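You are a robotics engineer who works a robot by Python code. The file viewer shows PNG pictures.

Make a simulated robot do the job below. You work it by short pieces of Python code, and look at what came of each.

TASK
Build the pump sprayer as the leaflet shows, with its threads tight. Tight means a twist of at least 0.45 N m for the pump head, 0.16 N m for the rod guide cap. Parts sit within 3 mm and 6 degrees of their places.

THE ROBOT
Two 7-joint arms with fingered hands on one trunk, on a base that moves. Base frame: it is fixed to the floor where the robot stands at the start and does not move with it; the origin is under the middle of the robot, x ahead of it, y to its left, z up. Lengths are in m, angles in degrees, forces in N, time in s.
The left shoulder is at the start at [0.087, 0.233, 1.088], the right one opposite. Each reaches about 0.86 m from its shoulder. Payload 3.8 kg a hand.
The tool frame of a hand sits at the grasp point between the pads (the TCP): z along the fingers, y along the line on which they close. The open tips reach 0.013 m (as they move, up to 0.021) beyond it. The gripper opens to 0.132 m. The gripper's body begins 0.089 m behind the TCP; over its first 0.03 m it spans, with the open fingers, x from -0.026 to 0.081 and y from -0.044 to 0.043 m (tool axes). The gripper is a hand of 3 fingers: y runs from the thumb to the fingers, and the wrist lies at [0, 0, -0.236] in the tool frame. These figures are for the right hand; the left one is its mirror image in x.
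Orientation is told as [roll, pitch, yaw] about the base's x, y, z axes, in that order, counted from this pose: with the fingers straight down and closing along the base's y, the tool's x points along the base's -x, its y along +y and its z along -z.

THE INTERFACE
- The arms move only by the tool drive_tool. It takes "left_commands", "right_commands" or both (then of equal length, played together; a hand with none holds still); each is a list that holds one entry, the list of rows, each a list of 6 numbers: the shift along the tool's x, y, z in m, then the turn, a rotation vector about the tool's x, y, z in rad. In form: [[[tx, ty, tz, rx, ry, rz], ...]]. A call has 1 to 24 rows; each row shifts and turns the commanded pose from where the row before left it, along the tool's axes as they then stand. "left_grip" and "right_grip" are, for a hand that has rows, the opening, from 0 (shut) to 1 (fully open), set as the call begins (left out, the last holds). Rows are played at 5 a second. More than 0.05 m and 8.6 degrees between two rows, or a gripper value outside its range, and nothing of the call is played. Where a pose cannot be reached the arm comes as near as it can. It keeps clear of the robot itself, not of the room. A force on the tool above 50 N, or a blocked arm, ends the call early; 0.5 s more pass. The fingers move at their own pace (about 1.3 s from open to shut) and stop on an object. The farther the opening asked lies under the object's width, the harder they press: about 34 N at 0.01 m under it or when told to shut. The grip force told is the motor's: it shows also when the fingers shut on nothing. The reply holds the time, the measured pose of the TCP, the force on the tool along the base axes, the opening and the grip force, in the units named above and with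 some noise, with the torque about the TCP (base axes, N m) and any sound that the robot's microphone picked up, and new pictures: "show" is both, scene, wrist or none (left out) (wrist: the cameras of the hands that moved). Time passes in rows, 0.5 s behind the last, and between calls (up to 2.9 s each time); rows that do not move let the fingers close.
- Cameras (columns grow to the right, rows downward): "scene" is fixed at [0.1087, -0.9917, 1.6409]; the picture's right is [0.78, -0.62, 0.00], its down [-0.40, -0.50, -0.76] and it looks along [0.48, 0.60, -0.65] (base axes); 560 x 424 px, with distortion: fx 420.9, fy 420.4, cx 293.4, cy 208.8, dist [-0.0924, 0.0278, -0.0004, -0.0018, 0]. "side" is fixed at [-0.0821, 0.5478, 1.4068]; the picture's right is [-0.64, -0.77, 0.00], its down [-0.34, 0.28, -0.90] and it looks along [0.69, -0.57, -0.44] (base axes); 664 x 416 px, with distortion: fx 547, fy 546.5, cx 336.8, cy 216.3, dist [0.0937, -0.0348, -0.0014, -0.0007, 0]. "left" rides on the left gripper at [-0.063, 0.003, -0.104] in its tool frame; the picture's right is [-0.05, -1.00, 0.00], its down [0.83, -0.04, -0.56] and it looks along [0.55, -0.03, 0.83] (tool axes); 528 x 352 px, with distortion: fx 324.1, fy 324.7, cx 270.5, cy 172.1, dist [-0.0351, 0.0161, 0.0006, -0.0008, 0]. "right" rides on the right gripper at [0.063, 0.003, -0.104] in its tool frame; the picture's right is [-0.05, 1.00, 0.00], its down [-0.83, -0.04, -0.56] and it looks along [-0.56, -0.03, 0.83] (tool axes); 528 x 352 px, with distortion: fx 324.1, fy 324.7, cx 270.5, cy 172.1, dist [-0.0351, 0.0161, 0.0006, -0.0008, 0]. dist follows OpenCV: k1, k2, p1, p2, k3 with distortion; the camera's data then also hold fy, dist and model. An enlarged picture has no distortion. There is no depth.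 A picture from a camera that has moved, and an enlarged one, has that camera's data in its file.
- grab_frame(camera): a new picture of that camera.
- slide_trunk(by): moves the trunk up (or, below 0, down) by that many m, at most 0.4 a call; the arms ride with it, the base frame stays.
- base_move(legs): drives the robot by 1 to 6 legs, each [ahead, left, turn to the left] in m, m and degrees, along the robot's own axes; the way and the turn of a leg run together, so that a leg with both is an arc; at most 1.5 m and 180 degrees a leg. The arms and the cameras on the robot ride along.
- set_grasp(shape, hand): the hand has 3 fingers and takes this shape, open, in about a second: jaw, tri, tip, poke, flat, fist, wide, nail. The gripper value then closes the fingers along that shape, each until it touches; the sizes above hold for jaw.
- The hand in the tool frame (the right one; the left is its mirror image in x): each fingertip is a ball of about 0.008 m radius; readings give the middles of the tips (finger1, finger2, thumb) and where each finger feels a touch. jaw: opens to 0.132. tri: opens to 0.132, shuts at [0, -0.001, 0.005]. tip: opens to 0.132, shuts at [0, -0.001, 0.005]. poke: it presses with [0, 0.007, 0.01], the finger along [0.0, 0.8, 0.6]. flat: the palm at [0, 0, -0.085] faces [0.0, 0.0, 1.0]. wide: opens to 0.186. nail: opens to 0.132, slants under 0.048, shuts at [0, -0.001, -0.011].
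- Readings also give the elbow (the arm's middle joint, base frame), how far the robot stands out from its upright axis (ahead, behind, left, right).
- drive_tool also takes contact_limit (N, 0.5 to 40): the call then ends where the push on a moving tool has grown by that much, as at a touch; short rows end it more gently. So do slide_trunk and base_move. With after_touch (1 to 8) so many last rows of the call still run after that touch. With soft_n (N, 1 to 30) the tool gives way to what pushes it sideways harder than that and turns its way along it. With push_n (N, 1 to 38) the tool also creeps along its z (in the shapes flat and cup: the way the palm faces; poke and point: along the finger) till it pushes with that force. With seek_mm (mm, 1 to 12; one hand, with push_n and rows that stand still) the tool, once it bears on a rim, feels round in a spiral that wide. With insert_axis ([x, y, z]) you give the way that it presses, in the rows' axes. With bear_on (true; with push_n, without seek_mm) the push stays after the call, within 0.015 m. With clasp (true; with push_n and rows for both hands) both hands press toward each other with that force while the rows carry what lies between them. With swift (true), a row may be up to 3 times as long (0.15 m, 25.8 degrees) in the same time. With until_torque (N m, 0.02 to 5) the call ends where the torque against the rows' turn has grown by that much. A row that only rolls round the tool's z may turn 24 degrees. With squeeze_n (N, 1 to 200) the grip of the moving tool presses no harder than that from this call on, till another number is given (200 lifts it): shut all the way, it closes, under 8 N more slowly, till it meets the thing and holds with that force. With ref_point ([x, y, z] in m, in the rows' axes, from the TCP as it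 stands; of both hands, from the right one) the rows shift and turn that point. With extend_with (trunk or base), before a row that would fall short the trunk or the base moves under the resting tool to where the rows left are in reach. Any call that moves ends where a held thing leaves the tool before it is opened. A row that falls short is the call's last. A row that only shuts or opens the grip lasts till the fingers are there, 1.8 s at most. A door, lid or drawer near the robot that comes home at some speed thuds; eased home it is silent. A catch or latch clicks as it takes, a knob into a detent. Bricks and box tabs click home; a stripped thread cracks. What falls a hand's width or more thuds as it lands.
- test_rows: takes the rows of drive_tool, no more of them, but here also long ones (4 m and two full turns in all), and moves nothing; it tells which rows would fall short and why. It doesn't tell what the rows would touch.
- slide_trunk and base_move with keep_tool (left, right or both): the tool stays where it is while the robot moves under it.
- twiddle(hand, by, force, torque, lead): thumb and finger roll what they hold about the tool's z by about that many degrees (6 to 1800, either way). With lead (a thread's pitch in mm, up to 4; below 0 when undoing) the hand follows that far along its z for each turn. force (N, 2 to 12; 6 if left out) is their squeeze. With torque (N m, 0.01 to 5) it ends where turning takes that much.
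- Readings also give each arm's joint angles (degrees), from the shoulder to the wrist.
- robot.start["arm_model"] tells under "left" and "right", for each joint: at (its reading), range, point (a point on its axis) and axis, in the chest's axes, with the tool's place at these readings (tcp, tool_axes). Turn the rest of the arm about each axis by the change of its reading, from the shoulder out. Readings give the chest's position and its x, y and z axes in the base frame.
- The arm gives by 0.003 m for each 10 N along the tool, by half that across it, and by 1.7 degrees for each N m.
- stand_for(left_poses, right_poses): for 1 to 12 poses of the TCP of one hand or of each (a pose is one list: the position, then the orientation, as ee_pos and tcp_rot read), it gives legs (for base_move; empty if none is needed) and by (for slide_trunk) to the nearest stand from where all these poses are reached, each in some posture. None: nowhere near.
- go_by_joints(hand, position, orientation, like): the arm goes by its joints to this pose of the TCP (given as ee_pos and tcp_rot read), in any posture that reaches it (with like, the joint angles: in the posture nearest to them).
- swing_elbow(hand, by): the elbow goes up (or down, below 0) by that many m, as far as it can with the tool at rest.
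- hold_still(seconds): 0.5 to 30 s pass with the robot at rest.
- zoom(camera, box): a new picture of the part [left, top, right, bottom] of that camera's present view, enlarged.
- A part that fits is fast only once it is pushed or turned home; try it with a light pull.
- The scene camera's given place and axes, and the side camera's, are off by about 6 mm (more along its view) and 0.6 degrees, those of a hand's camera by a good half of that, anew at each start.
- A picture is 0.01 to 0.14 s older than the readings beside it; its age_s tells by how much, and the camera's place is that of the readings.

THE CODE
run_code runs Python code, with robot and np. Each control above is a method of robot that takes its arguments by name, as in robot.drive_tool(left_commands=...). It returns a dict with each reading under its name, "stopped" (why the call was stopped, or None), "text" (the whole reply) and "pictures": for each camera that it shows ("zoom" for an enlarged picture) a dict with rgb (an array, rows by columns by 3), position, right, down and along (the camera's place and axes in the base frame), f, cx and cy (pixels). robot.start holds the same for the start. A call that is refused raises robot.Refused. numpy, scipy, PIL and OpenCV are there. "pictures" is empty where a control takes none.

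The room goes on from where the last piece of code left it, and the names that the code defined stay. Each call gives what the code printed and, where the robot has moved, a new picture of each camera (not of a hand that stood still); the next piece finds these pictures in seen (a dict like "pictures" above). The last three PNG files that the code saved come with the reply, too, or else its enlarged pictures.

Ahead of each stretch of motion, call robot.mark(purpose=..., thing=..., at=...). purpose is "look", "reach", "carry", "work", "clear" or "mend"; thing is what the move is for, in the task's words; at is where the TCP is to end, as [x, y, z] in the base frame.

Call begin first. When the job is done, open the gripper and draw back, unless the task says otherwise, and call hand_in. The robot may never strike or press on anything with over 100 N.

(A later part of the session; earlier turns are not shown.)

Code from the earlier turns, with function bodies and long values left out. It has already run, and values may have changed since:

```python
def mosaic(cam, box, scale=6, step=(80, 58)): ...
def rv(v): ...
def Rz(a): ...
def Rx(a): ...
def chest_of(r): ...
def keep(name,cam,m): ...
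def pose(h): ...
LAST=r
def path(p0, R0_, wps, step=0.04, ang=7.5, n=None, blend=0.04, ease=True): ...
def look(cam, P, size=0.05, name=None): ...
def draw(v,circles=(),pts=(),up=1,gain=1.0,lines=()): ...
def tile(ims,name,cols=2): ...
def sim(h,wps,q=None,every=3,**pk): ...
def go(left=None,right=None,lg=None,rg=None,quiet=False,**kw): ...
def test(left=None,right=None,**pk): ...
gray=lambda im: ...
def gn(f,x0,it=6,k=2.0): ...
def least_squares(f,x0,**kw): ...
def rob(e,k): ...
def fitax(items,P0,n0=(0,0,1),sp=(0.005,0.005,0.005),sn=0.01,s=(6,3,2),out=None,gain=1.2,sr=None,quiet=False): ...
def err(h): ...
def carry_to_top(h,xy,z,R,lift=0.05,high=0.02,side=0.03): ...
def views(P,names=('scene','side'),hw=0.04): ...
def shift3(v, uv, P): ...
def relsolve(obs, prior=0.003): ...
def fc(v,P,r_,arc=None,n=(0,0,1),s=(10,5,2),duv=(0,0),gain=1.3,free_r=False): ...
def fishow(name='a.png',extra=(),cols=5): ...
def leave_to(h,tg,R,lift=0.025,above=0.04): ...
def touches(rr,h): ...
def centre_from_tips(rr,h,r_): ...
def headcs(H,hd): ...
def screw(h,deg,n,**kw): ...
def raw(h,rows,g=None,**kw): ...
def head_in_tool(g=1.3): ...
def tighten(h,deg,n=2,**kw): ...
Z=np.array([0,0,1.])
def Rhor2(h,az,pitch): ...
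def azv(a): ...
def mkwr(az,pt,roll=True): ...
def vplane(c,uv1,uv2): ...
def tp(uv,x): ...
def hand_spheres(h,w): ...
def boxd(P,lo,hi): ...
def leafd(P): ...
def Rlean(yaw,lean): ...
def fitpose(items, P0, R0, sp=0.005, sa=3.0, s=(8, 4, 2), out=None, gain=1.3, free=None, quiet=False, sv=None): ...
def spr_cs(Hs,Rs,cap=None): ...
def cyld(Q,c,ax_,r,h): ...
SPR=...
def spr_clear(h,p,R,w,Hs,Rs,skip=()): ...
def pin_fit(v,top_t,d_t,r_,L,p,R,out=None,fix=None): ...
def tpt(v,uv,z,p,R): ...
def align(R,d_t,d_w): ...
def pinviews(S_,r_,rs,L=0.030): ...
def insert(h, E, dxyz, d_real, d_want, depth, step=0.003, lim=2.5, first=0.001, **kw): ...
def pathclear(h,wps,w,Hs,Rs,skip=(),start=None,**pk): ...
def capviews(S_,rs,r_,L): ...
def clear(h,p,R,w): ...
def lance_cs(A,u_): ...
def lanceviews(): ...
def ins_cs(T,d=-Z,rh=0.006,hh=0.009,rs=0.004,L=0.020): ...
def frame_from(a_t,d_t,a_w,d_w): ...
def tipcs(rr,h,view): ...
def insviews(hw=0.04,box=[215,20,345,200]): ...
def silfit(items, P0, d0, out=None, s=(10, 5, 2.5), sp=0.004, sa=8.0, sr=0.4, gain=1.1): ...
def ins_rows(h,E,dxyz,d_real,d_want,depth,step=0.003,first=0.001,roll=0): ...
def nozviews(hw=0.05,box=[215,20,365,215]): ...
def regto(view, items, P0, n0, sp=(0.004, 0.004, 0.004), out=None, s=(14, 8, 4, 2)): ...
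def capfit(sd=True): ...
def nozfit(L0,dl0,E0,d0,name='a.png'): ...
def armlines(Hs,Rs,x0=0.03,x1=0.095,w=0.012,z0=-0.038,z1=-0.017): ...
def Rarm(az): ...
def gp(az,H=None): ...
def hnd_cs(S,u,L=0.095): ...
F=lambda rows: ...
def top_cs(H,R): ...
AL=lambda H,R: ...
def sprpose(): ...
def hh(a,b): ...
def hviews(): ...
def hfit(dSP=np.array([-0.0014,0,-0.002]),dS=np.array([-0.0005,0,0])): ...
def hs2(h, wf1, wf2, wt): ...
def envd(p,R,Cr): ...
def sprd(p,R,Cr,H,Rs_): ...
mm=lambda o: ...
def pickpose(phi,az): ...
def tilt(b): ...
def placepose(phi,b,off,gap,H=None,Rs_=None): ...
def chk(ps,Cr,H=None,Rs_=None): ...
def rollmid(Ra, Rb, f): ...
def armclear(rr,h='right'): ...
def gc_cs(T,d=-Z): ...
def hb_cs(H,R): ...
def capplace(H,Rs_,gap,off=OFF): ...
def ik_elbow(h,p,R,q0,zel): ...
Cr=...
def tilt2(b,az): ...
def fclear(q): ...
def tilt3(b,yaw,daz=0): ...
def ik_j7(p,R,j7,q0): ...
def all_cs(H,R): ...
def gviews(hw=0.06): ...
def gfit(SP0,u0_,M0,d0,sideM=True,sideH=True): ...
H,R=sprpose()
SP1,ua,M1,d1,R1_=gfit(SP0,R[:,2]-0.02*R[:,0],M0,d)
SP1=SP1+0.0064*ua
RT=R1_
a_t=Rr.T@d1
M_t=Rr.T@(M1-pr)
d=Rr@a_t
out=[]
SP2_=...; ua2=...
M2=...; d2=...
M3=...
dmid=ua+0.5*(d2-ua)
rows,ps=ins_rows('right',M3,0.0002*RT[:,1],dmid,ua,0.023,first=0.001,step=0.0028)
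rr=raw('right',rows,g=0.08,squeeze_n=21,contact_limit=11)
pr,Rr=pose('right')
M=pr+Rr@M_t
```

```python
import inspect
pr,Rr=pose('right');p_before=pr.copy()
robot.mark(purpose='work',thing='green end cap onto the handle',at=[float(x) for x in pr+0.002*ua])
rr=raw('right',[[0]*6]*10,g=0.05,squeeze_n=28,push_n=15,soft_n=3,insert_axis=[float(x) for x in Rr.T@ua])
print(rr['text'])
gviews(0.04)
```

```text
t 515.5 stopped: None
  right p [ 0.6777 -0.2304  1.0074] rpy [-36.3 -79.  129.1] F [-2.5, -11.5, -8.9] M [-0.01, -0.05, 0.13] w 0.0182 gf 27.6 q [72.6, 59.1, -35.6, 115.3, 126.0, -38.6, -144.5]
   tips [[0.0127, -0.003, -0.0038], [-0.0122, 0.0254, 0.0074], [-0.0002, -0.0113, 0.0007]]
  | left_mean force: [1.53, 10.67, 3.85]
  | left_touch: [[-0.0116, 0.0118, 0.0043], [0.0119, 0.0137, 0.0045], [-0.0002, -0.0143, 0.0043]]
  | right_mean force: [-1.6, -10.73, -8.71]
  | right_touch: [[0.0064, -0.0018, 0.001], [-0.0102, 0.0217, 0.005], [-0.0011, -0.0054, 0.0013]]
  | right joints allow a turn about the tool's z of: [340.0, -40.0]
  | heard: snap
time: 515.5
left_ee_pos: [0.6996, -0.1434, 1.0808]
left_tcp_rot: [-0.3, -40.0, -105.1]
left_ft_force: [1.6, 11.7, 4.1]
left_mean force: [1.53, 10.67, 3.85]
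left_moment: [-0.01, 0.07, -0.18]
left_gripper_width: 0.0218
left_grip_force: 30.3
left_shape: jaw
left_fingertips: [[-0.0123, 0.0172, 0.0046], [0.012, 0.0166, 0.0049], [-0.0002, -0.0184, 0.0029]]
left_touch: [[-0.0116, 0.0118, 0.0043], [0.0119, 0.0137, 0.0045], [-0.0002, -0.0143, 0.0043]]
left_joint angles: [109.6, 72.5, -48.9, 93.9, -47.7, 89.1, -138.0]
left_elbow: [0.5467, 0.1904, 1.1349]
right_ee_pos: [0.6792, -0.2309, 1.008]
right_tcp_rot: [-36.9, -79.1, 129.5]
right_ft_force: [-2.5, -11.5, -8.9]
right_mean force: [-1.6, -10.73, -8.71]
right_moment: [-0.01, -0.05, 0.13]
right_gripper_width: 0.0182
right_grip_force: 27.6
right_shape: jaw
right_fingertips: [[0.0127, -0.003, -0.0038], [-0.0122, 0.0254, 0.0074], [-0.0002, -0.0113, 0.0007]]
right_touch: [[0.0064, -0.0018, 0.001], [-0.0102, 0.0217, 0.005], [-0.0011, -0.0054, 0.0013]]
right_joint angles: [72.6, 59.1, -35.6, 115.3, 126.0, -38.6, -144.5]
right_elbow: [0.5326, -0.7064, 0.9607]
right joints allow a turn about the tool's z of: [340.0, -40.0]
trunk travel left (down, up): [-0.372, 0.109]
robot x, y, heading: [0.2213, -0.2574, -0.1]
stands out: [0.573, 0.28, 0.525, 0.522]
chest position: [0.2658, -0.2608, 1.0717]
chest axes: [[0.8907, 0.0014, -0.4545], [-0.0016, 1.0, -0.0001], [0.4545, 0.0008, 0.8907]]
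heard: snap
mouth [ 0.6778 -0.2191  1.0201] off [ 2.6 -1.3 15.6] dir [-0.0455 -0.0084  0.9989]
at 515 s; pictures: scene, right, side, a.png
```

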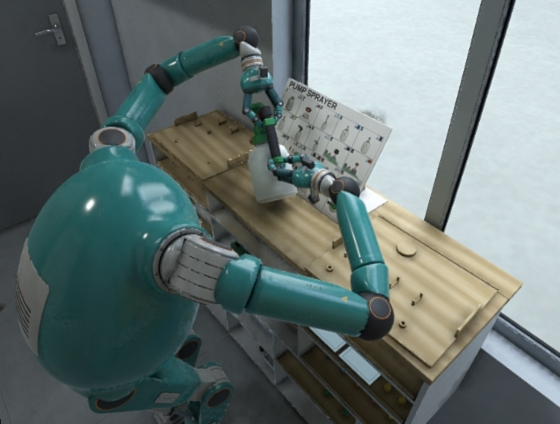

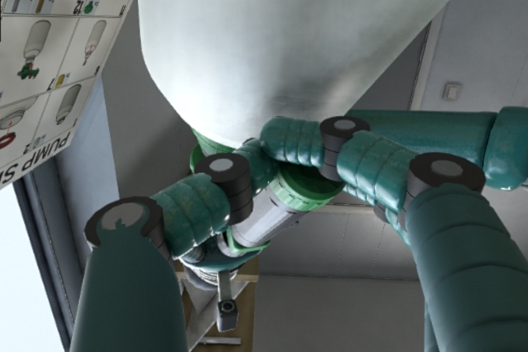

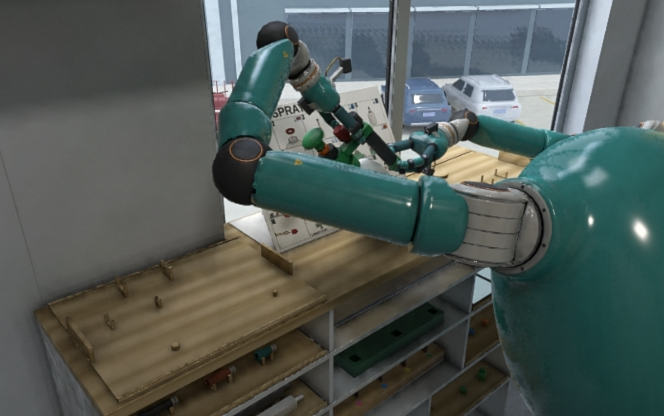

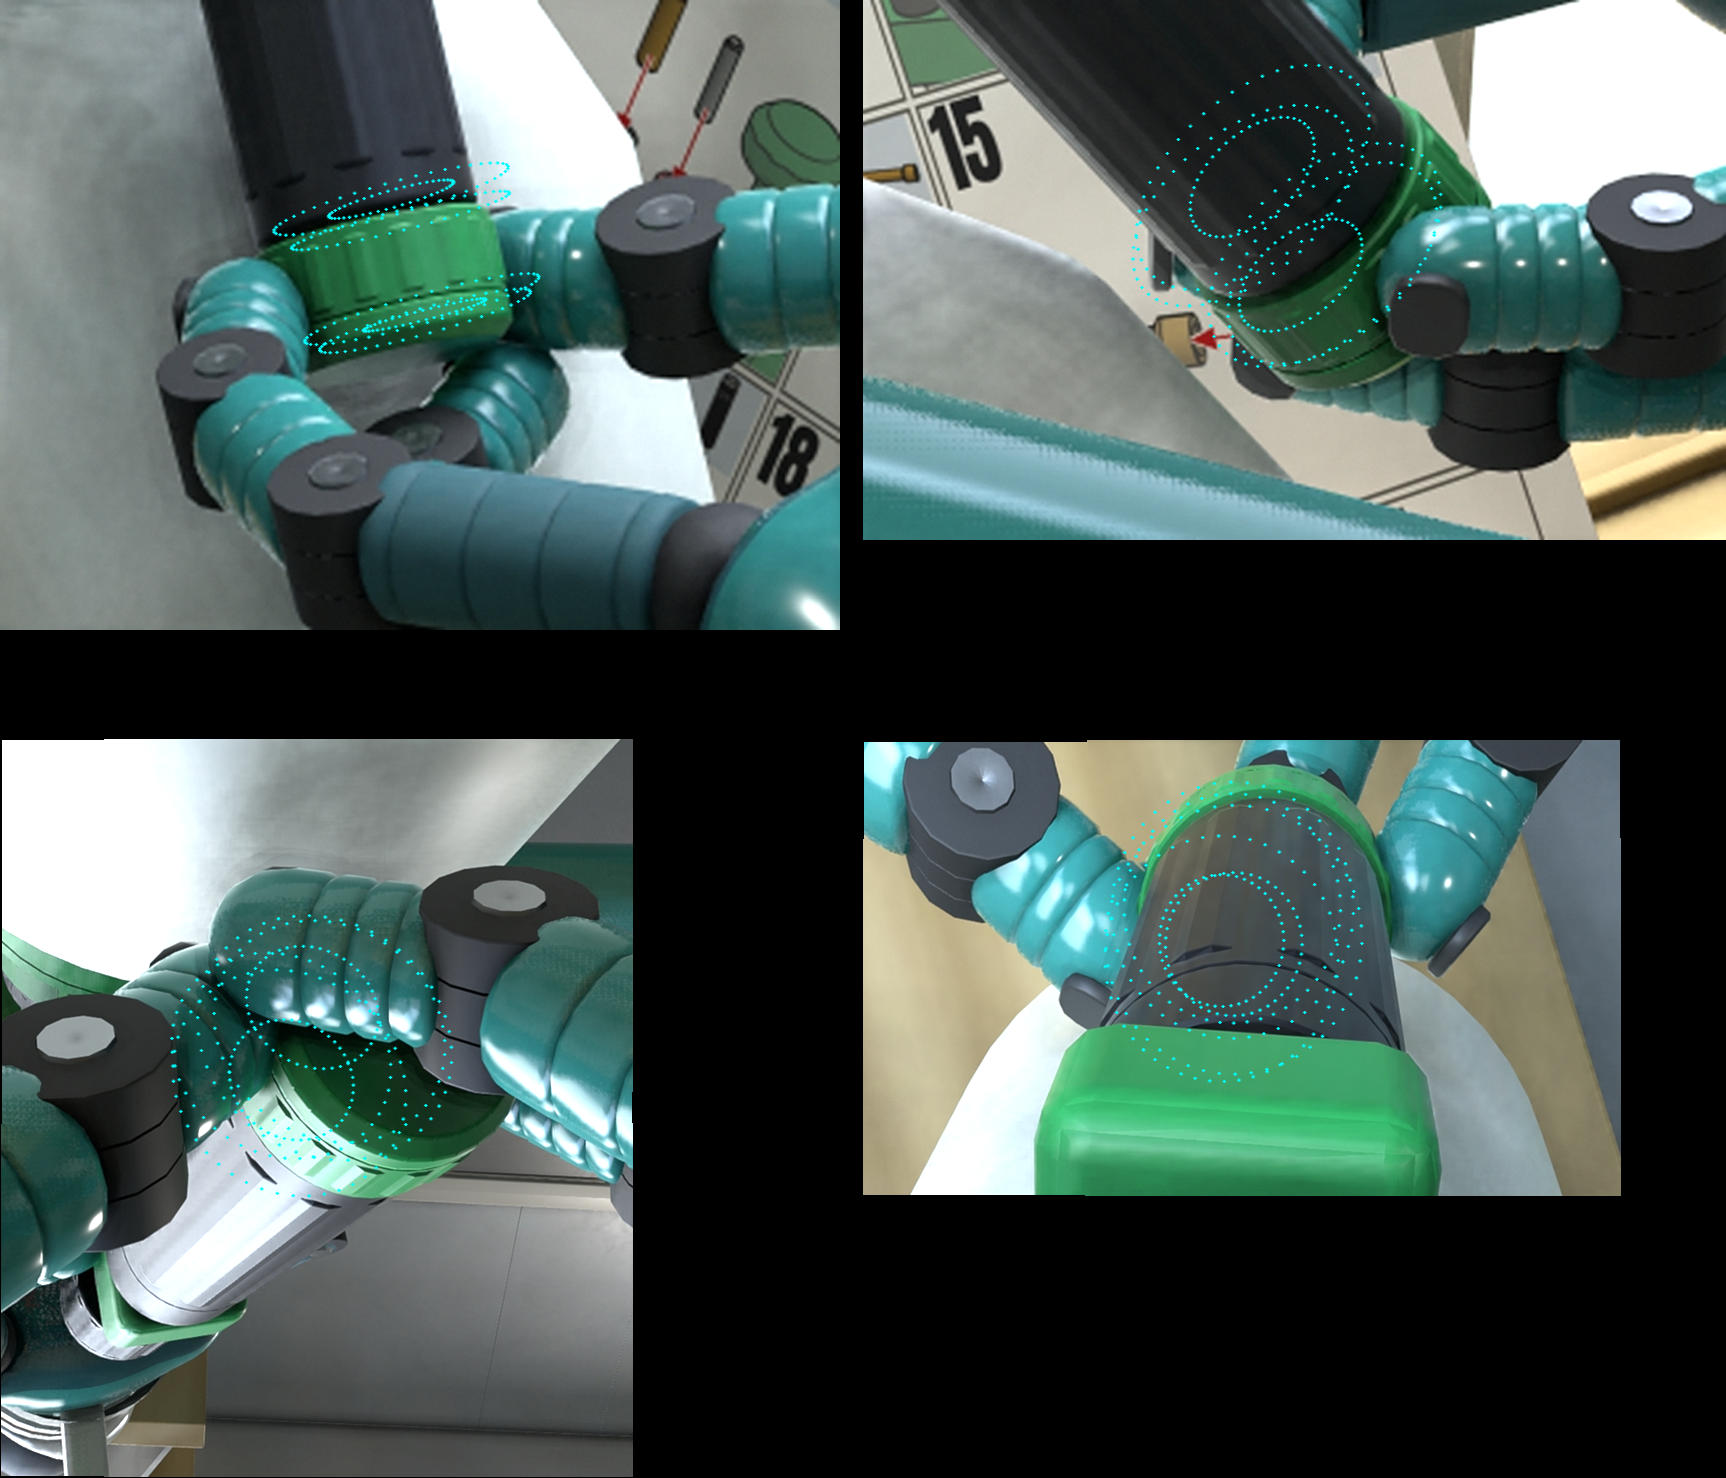

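```python
pr,Rr=pose('right')
robot.mark(purpose='work',thing='light pull on the green end cap',at=[float(x) for x in pr-0.009*ua])
d=Rr.T@(-ua)
rr=raw('right',[list(d*0.002)+[0,0,0]]*4+[[0]*6]*3)
print('along ua',np.array(rr['right_mean force'])@ua, 'left',rr['left_mean force'], rr['right_touch'])
```

```text
t 516.9 stopped: None
  right p [ 0.6772 -0.2331  1.0052] rpy [-38.1 -79.3 130.6] F [0.5, -5.2, -3.5] M [0.04, 0.03, 0.16] w 0.0174 gf 27.3 q [71.3, 59.1, -34.9, 115.6, 126.1, -38.7, -145.3]
   tips [[0.0116, -0.0029, -0.0025], [-0.0122, 0.0254, 0.0074], [-0.0002, -0.0113, 0.0007]]
  | left_mean force: [-0.19, 5.22, -0.64]
  | left_touch: [[-0.0104, 0.0129, 0.0037], [0.0122, 0.0119, 0.005], [0.0, -0.0143, 0.0042]]
  | right_mean force: [0.11, -5.16, -4.54]
  | right_touch: [[0.0043, -0.001, 0.0003], [-0.0104, 0.0218, 0.0055], [-0.0009, -0.006, 0.001]]
  | right joints allow a turn about the tool's z of: [350.0, -40.0]
along ua -6.677015862845343 left [-0.19, 5.22, -0.64] [[0.0043, -0.001, 0.0003], [-0.0104, 0.0218, 0.0055], [-0.0009, -0.006, 0.001]]
at 517 s; pictures: scene, right, side
```

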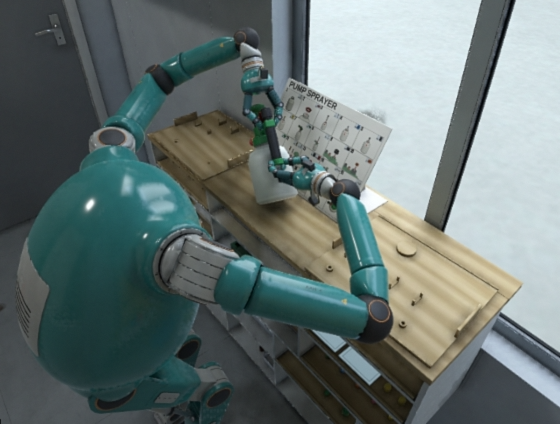

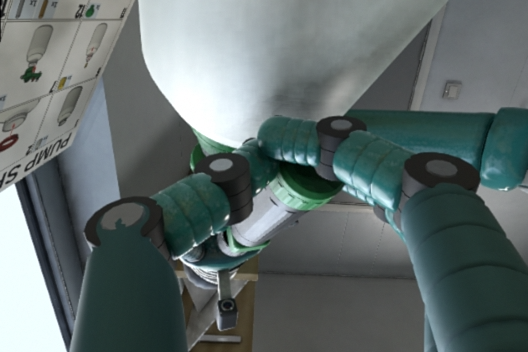

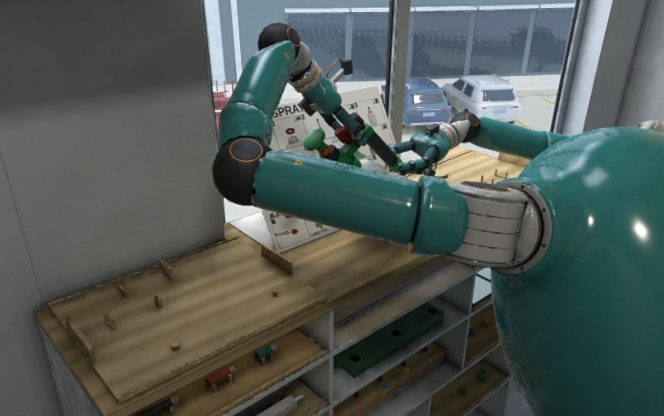

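```python
rr=raw('right',[list(d*0.002)+[0,0,0]]*5+[[0]*6]*3)
print('along ua',np.array(rr['right_mean force'])@ua, 'left',rr['left_mean force'], rr['right_touch'])
gviews(0.04)
```

```text
t 519.0 stopped: None
  right p [ 0.675  -0.2369  1.0006] rpy [-39.1 -79.3 131.5] F [2.1, 2.8, 1.4] M [0.0, 0.03, 0.0] w 0.0155 gf 28.0 q [69.9, 59.2, -34.3, 115.9, 126.2, -38.8, -146.1]
   tips [[0.0121, -0.0035, -0.0027], [-0.0121, 0.0253, 0.0068], [-0.0001, -0.0122, 0.0023]]
  | left_mean force: [-1.83, -1.62, -6.59]
  | left_touch: [[-0.0108, 0.0115, 0.0039], [0.012, 0.0123, 0.0047], [-0.0008, -0.0144, 0.0044]]
  | right_mean force: [1.74, 1.48, 1.19]
  | right_touch: [-, [-0.0106, 0.0211, 0.0064], [-0.0012, -0.0057, 0.0016]]
  | right joints allow a turn about the tool's z of: [350.0, -40.0]
along ua 2.1346717678726908 left [-1.83, -1.62, -6.59] [None, [-0.0106, 0.0211, 0.0064], [-0.0012, -0.0057, 0.0016]]
mouth [ 0.6751 -0.2258  1.0134] off [ 3.6 -2.5 15.2] dir [-0.0356 -0.0056  0.9994]
at 519 s; pictures: scene, right, left, side, a.png
```

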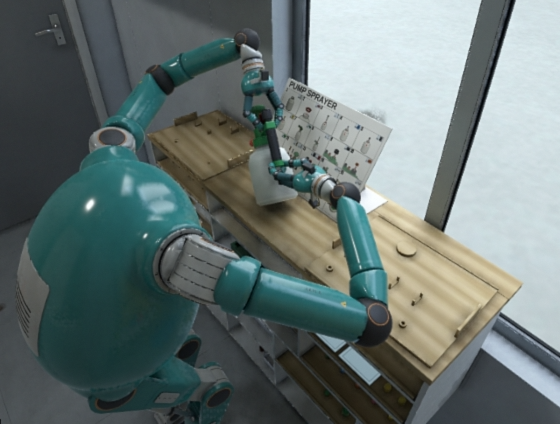

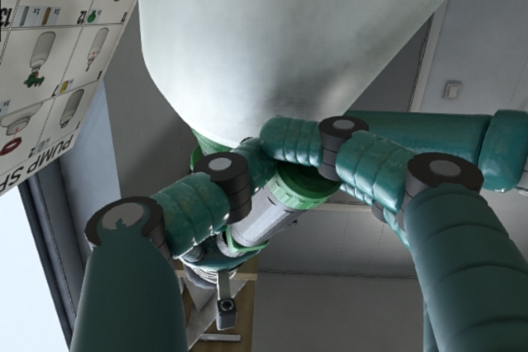

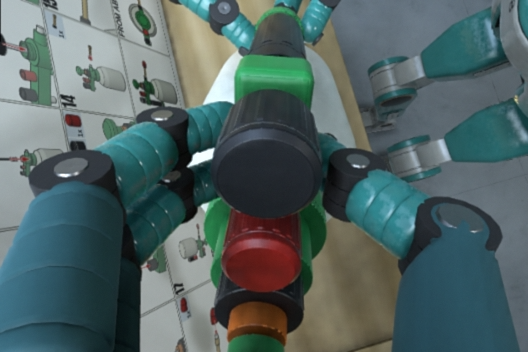

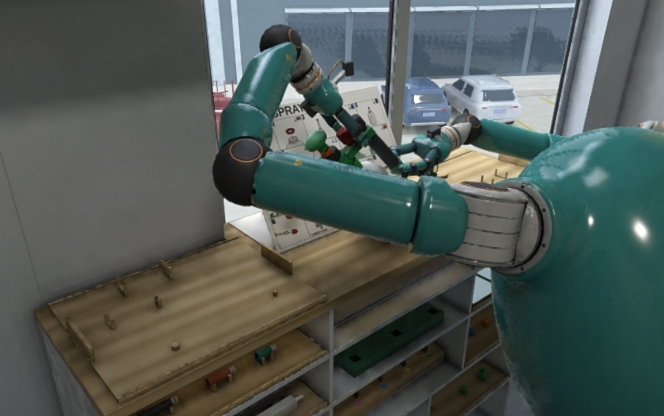

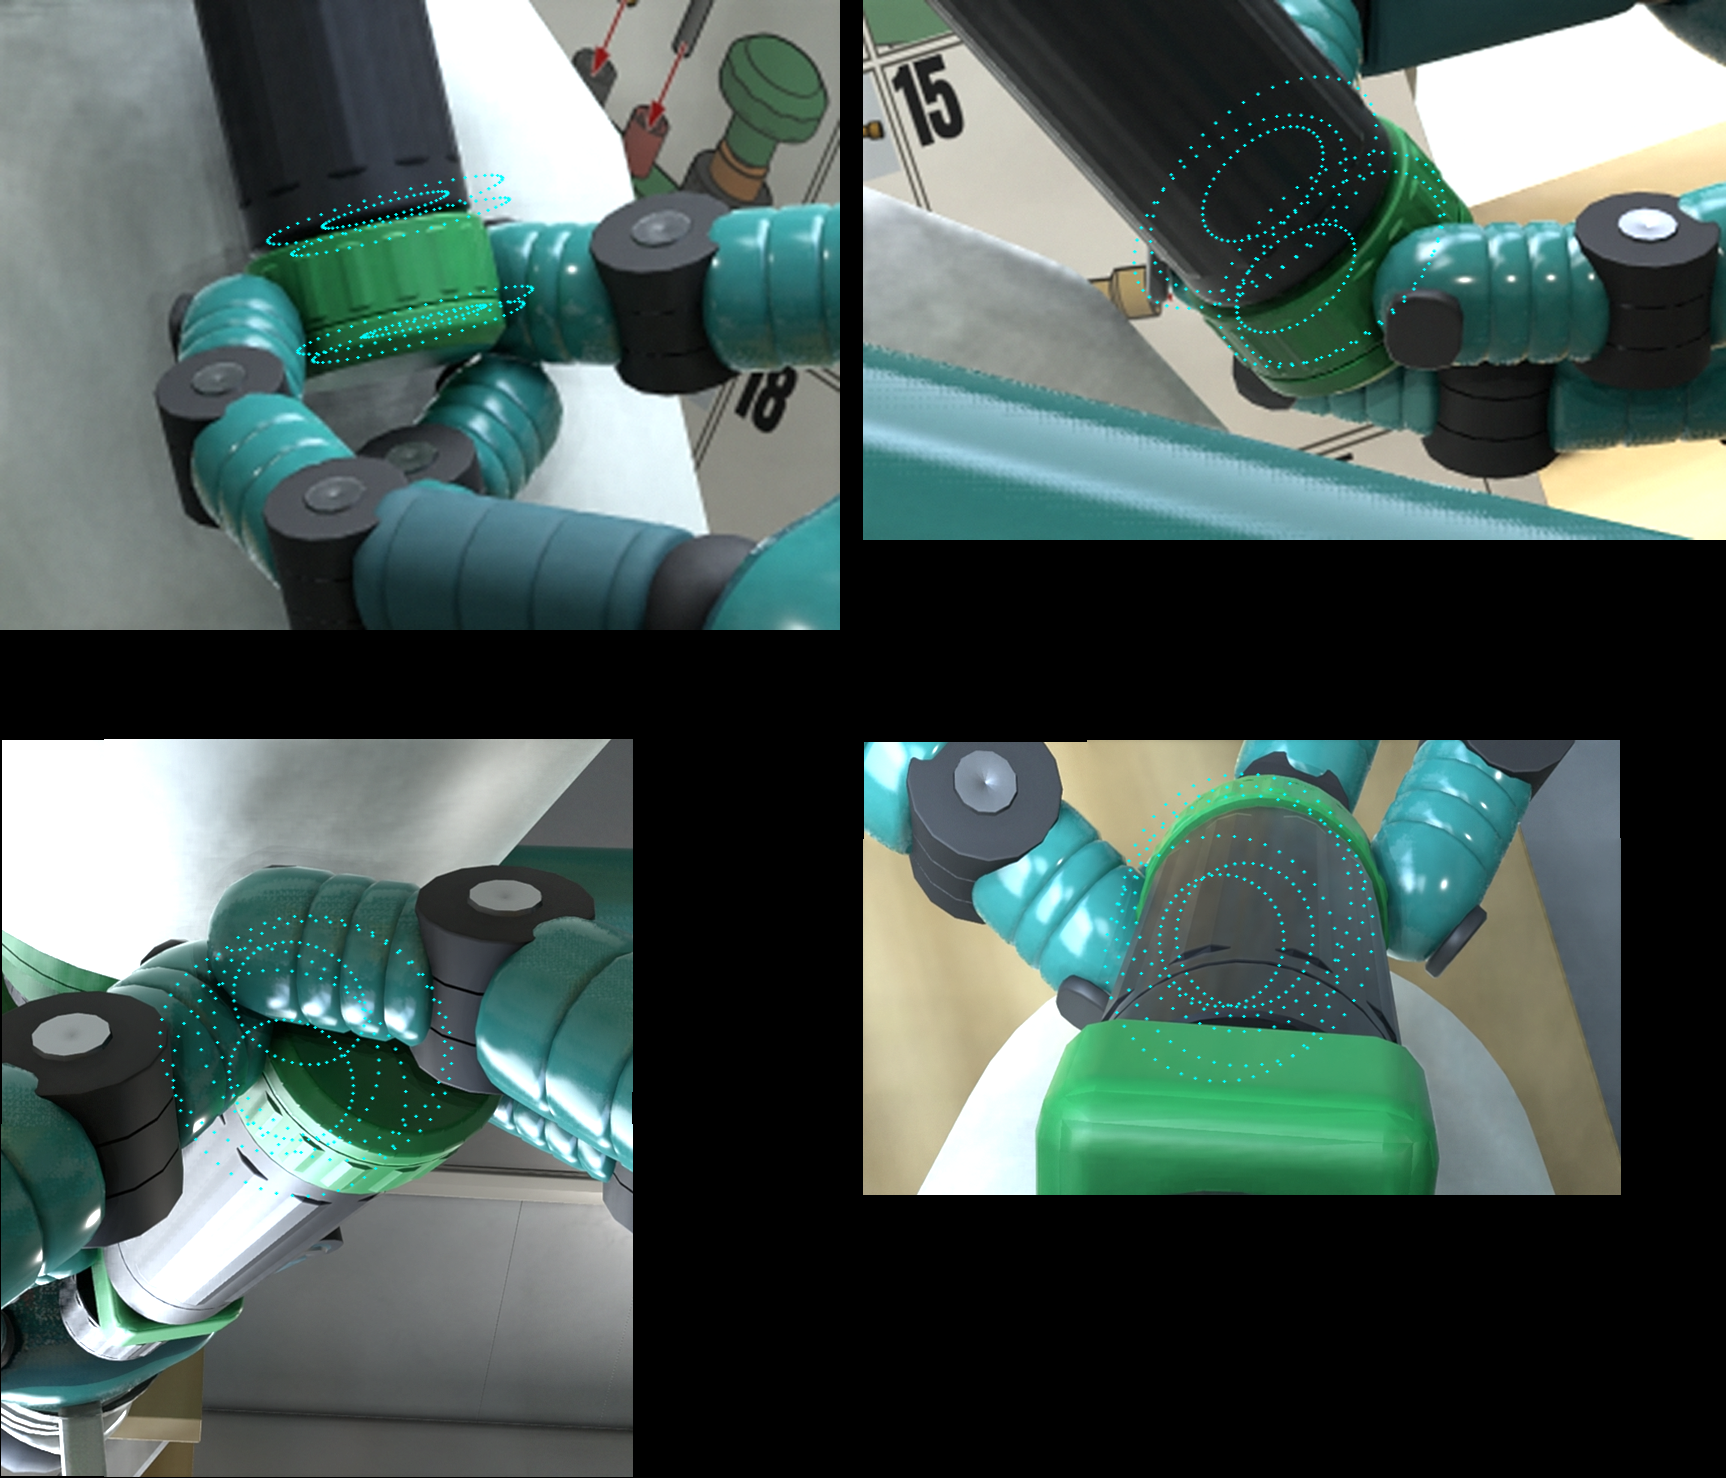

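```python
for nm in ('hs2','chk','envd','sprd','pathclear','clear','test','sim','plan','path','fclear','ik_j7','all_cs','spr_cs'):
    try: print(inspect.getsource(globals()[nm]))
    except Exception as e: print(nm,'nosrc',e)
print(type(Cr), np.shape(Cr))
pr,Rr=pose('right');H,R=sprpose()
print('tool axes in spr frame\n',R.T@Rr, R.T@(pr-H))
print(Rr)
```

```text
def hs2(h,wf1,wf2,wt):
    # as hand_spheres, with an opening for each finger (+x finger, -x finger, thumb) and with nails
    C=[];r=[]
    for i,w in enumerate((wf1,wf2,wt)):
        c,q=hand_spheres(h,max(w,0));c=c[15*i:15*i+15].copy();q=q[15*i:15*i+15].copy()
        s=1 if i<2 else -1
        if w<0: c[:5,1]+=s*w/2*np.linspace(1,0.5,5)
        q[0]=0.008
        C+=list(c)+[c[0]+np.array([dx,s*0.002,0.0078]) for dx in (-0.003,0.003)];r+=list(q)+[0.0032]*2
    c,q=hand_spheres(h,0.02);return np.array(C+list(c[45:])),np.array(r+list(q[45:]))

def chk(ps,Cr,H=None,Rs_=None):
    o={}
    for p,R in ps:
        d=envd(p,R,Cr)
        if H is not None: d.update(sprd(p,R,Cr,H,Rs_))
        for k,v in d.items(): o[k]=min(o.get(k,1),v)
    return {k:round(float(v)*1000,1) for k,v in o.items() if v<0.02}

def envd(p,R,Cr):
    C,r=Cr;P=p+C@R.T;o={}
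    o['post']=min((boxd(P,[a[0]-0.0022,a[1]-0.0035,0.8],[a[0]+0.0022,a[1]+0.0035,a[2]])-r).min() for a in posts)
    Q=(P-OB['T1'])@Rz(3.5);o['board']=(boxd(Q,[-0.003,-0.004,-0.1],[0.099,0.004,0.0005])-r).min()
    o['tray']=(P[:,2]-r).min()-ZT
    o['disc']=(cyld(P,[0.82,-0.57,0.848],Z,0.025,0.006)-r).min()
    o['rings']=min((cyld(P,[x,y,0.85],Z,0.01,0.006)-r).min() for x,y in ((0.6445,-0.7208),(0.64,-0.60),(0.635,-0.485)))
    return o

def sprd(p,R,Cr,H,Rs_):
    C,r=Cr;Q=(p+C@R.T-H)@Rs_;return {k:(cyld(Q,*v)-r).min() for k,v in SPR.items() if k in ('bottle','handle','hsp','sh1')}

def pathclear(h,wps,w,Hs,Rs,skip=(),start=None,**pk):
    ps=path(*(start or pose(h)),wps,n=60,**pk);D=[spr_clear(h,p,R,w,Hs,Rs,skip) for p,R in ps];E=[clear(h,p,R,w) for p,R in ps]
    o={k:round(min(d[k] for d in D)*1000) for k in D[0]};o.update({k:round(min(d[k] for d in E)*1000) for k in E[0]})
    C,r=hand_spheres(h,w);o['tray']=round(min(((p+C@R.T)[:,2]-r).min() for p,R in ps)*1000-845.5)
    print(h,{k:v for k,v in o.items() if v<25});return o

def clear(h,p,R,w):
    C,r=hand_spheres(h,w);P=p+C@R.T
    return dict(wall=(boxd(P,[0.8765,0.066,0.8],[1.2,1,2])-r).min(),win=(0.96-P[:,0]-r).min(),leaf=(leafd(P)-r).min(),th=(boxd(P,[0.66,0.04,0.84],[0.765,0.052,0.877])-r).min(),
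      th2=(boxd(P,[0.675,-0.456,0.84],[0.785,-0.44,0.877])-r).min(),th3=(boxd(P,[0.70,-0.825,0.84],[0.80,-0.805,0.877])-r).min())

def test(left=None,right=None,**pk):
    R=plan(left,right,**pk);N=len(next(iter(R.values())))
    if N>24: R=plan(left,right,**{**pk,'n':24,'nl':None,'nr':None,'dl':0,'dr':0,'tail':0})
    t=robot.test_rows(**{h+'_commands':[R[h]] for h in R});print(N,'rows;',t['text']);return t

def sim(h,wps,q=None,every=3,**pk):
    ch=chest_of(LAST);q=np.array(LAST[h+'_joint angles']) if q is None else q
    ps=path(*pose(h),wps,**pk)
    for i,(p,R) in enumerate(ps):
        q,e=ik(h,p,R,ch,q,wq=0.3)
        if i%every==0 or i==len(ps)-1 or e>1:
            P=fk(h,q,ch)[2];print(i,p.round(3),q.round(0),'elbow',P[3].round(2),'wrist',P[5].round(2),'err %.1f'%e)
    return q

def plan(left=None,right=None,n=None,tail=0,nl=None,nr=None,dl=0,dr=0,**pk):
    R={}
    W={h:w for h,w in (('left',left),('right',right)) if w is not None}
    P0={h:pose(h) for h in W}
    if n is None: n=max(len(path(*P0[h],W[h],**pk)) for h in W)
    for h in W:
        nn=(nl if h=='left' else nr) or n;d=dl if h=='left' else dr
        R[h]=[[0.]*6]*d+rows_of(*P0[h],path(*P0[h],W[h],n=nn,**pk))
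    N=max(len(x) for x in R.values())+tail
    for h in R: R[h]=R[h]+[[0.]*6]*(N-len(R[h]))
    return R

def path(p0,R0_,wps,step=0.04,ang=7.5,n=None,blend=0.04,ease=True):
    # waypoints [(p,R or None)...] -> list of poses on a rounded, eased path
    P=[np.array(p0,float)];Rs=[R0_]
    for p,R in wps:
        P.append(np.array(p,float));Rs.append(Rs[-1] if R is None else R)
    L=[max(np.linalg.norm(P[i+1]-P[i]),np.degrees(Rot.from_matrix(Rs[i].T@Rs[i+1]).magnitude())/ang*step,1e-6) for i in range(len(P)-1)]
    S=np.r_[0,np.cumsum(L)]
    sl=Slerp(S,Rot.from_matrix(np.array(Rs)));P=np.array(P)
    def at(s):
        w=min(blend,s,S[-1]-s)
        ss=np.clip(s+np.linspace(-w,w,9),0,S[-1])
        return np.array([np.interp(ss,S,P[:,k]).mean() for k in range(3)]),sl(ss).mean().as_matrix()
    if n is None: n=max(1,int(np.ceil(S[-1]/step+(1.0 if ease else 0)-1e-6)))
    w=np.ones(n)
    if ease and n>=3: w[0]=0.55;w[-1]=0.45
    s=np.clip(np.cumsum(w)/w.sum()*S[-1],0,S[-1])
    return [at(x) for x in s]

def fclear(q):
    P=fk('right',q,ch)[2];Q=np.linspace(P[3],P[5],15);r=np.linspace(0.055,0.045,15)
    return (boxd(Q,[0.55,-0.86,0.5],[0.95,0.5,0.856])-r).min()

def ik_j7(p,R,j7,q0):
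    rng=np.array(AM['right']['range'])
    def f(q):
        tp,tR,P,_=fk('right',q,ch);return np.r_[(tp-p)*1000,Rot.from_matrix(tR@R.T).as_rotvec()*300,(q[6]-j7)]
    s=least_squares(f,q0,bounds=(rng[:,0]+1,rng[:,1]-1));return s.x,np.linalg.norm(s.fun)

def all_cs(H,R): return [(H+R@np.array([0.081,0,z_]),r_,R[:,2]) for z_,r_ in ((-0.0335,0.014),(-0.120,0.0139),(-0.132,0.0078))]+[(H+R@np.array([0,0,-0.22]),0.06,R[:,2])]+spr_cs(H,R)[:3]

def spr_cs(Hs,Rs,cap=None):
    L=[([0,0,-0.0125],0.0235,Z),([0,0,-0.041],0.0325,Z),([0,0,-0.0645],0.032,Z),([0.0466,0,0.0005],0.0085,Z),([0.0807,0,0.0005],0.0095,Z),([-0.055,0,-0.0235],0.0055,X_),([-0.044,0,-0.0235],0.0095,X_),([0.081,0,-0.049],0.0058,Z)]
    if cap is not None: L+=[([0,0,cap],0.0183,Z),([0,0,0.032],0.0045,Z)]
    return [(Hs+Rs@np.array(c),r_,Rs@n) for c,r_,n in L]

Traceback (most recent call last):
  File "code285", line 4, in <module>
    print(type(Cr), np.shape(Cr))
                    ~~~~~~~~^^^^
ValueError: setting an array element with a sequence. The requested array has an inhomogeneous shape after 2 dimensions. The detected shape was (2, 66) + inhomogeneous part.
at 519 s; pictures: none, as the robot has not moved
```

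```python
pr,Rr=pose('right');H,R=sprpose()
print('tool axes in spr frame\n',(R.T@Rr).round(3), (R.T@(pr-H)).round(4))
print(Rr.round(3)); print(SPR)
SPRg=dict(SPR)
def sd(p,Rt,Cr,H,R):
    C,r=Cr;Q=(p+C@Rt.T-H)@R
    o={k:(cyld(Q,*v)-r).min() for k,v in SPR.items() if k in ('bottle','handle','sh1')}
    o['gcap']=(cyld(Q,np.array([0.081,0,-0.130]),Z,0.0155,0.008)-r).min()
    return {k:round(v*1000,1) for k,v in o.items()}
for w in (0.03,0.04,0.046,0.053,0.06):
    print(w,sd(pr,Rr,hs2('right',w,w,w),H,R))
print('now',sd(pr,Rr,hs2('right',-0.022,0.035,0.008),H,R))
```

```text
tool axes in spr frame
 [[-0.555  0.16  -0.816]
 [ 0.158 -0.943 -0.292]
 [-0.817 -0.291  0.498]] [ 0.0845  0.0004 -0.1346]
[[ 0.123 -0.992 -0.032]
 [-0.139 -0.049  0.989]
 [-0.983 -0.117 -0.144]]
{'bottle': ([0, 0, -0.1665], array([0., 0., 1.]), 0.0595, 0.06), 'sh1': ([0, 0, -0.098], array([0., 0., 1.]), 0.055, 0.009), 'sh2': ([0, 0, -0.082], array([0., 0., 1.]), 0.045, 0.008), 'sh3': ([0, 0, -0.07], array([0., 0., 1.]), 0.034, 0.006), 'collar': ([0, 0, -0.053], array([0., 0., 1.]), 0.033, 0.012), 'body': ([0, 0, -0.027], array([0., 0., 1.]), 0.0235, 0.0145), 'gcap': ([0, 0, -0.003], array([0., 0., 1.]), 0.019, 0.0095), 'stem': ([0, 0, 0.022], array([0., 0., 1.]), 0.012, 0.016), 'knob': ([0, 0, 0.046], array([0., 0., 1.]), 0.024, 0.009), 'red': ([0.0466, 0, 0.005], array([0., 0., 1.]), 0.0125, 0.013), 'black': ([0.0807, 0, 0.004], array([0., 0., 1.]), 0.014, 0.012), 'under': ([0.081, 0, -0.043], array([0., 0., 1.]), 0.0058, 0.006), 'boss': ([-0.033, 0, -0.0235], array([1., 0., 0.]), 0.0095, 0.011), 'spig': ([-0.05, 0, -0.0235], array([1., 0., 0.]), 0.0058, 0.005), 'lance': ([-0.086, 0, -0.0248], array([1., 0., 0.]), 0.005, 0.042), 'lcol': ([-0.052, 0, -0.0248], array([1., 0., 0.]), 0.0102, 0.009),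 'lend': ([-0.1215, 0, -0.0248], array([1., 0., 0.]), 0.0075, 0.007), 'ins': ([-0.1325, 0, -0.0252], array([1., 0., 0.]), 0.0058, 0.004), 'noz': ([-0.1325, 0, -0.0255], array([1., 0., 0.]), 0.012, 0.0165), 'handle': ([0.081, 0, -0.078], array([0., 0., 1.]), 0.014, 0.0445), 'hsp': ([0.081, 0, -0.1275], array([0., 0., 1.]), 0.008, 0.0055)}
0.03 {'bottle': np.float64(8.7), 'sh1': np.float64(19.3), 'handle': np.float64(-0.4), 'gcap': np.float64(-2.5)}
0.04 {'bottle': np.float64(9.5), 'sh1': np.float64(19.2), 'handle': np.float64(3.9), 'gcap': np.float64(2.3)}
0.046 {'bottle': np.float64(10.1), 'sh1': np.float64(19.3), 'handle': np.float64(6.7), 'gcap': np.float64(5.2)}
0.053 {'bottle': np.float64(10.9), 'sh1': np.float64(19.5), 'handle': np.float64(10.0), 'gcap': np.float64(8.5)}
0.06 {'bottle': np.float64(11.9), 'sh1': np.float64(19.8), 'handle': np.float64(13.4), 'gcap': np.float64(11.9)}
now {'bottle': np.float64(2.9), 'sh1': np.float64(20.9), 'handle': np.float64(-4.0), 'gcap': np.float64(-13.0)}
at 519 s; pictures: none, as the robot has not moved
```

```python
p1=pr-0.06*Rr[:,2]
R2=rv(np.radians(0)*Z)@Rr
cands={'A':[(p1,Rr),(np.array([0.64,-0.47,1.09]),Rz(-15)@Rr)],
       'B':[(p1,Rr),(np.array([0.66,-0.47,1.09]),Rz(-25)@rv(np.radians(15)*Rr[:,2])@Rr)],
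       'C':[(p1,Rr),(np.array([0.66,-0.48,1.08]),Rz(-30)@Rx(-15)@rv(np.radians(25)*Rr[:,2])@Rr)]}
for k,w in cands.items():
    print(k);q=sim('right',w,every=2);ch=chest_of(LAST);print('fclear',fclear(q))
    test(right=w)
    ps=path(pr,Rr,w,n=40);Cr_=hs2('right',.055,.055,.055)
    print({kk:min(sd(p,Rt,Cr_,H,R)[kk] for p,Rt in ps) for kk in ('bottle','handle','gcap')}, {kk:round(min(clear('right',p,Rt,0.055)[kk] for p,Rt in ps)*1000) for kk in ('leaf','th2')})
```

```text
A
0 [ 0.676 -0.257  1.003] [  68.   61.  -31.  116.  129.  -41. -148.] elbow [ 0.51 -0.72  0.96] wrist [ 0.68 -0.49  1.04] err 0.0
2 [ 0.671 -0.325  1.023] [  58.   69.  -19.  118.  137.  -46. -151.] elbow [ 0.47 -0.76  0.97] wrist [ 0.67 -0.56  1.06] err 0.0
4 [ 0.657 -0.39   1.053] [  42.   78.    0.  122.  144.  -47. -151.] elbow [ 0.41 -0.8   0.99] wrist [ 0.63 -0.62  1.09] err 0.0
6 [ 0.643 -0.455  1.083] [  25.   78.   24.  121.  146.  -54. -147.] elbow [ 0.36 -0.81  0.99] wrist [ 0.59 -0.68  1.12] err 0.0
7 [ 0.64 -0.47  1.09] [  22.   77.   29.  121.  146.  -56. -146.] elbow [ 0.35 -0.81  0.99] wrist [ 0.59 -0.7   1.12] err 0.0
fclear 0.16585855546704692
8 rows; every row is in reach
right fingertips at the last pose, as now bent (base frame): [[0.646, -0.476, 1.077], [0.617, -0.457, 1.096], [0.653, -0.472, 1.089]]
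{'bottle': np.float64(14.3), 'handle': np.float64(11.6), 'gcap': np.float64(10.1)} {'leaf': 96, 'th2': 68}
B
0 [ 0.676 -0.257  1.003] [  68.   61.  -31.  116.  129.  -41. -148.] elbow [ 0.51 -0.72  0.96] wrist [ 0.68 -0.49  1.04] err 0.0
2 [ 0.674 -0.325  1.023] [  57.   70.  -19.  119.  137.  -43. -149.] elbow [ 0.47 -0.77  0.97] wrist [ 0.66 -0.56  1.05] err 0.0
4 [ 0.668 -0.39   1.053] [  40.   81.    0.  124.  144.  -39. -143.] elbow [ 0.4  -0.81  1.01] wrist [ 0.62 -0.62  1.08] err 0.0
6 [ 0.661 -0.455  1.083] [  17.   82.   28.  125.  143.  -41. -131.] elbow [ 0.34 -0.82  1.02] wrist [ 0.58 -0.67  1.12] err 0.0
7 [ 0.66 -0.47  1.09] [  13.   81.   33.  125.  143.  -42. -128.] elbow [ 0.33 -0.82  1.02] wrist [ 0.57 -0.69  1.12] err 0.0
fclear 0.18777072628632563
8 rows; every row is in reach
right fingertips at the last pose, as now bent (base frame): [[0.662, -0.476, 1.076], [0.644, -0.454, 1.102], [0.673, -0.474, 1.086]]
{'bottle': np.float64(14.3), 'handle': np.float64(11.6), 'gcap': np.float64(10.1)} {'leaf': 96, 'th2': 67}
C
0 [ 0.676 -0.258  1.004] [  68.   61.  -31.  116.  129.  -41. -148.] elbow [ 0.51 -0.72  0.96] wrist [ 0.68 -0.49  1.04] err 0.0
2 [ 0.674 -0.324  1.02 ] [  59.   72.  -21.  120.  136.  -42. -146.] elbow [ 0.47 -0.77  0.98] wrist [ 0.66 -0.56  1.06] err 0.0
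4 [ 0.669 -0.382  1.042] [  45.   88.   -7.  125.  144.  -36. -136.] elbow [ 0.4  -0.81  1.05] wrist [ 0.62 -0.61  1.1 ] err 0.0
6 [ 0.664 -0.439  1.064] [  18.   92.   25.  126.  139.  -40. -117.] elbow [ 0.35 -0.82  1.07] wrist [ 0.58 -0.65  1.14] err 0.0
8 [ 0.66 -0.48  1.08] [   9.   89.   43.  125.  131.  -49. -100.] elbow [ 0.33 -0.82  1.06] wrist [ 0.56 -0.67  1.17] err 0.0
fclear 0.2321267158695121
9 rows; every row is in reach
right fingertips at the last pose, as now bent (base frame): [[0.658, -0.487, 1.067], [0.65, -0.46, 1.093], [0.671, -0.486, 1.074]]
{'bottle': np.float64(14.9), 'handle': np.float64(11.8), 'gcap': np.float64(10.3)} {'leaf': 96, 'th2': 67}
at 519 s; pictures: scene, side
```

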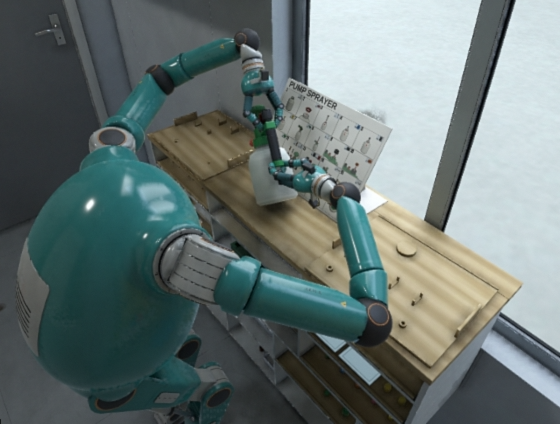

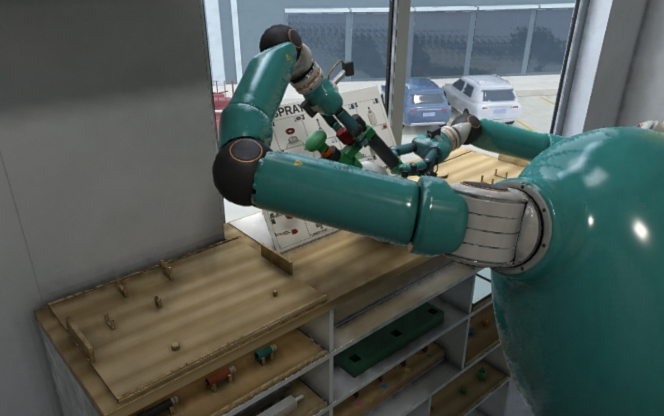

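```python
w=cands['B']
robot.mark(purpose='clear',thing='green end cap',at=[float(x) for x in w[-1][0]])
rr=go(right=w,rg=0.42,n=10,dr=4,tail=2)
print(rr['left_mean force'] if 'left_mean force' in rr else rr['left_ft_force'])
H,R=sprpose();SP=H+R@np.array([0.081,0,-0.125])
look('scene',SP,0.04,'scA');look('side',SP,0.05,'sdA');look('right',SP,0.04,'RA');look('right',H+R@np.array([0,0,-0.1]),0.2,'RB')
tile([draw('scA',[],up=1.3,gain=1.5),draw('sdA',[],up=1.2,gain=1.5),draw('RA',[],up=1.3,gain=1.5),draw('RB',all_cs(H,R),up=1.3,gain=1.3)],'a.png',2)
```

```text
t 523.5 stopped: None
  right p [ 0.6625 -0.4715  1.0865] rpy [ 47.3 -78.4  19. ] F [0.7, 0.3, -0.4] M [0.0, 0.01, 0.01] w 0.0561 gf 0.1 q [17.6, 77.3, 31.7, 124.8, 137.4, -45.6, -123.7]
   tips [[0.0126, 0.0363, 0.0045], [-0.0118, 0.0359, 0.005], [-0.0001, -0.0374, 0.0041]]
  | left_mean force: [0.07, -0.31, -5.15]
  | left_touch: [[-0.0115, 0.0123, 0.0047], [0.0123, 0.0124, 0.0054], [-0.0005, -0.014, 0.0039]]
  | right_mean force: [-0.1, 0.22, 0.14]
  | right joints allow a turn about the tool's z of: [320.0, -70.0]
[0.07, -0.31, -5.15]
at 524 s; pictures: scene, right, side, a.png
```

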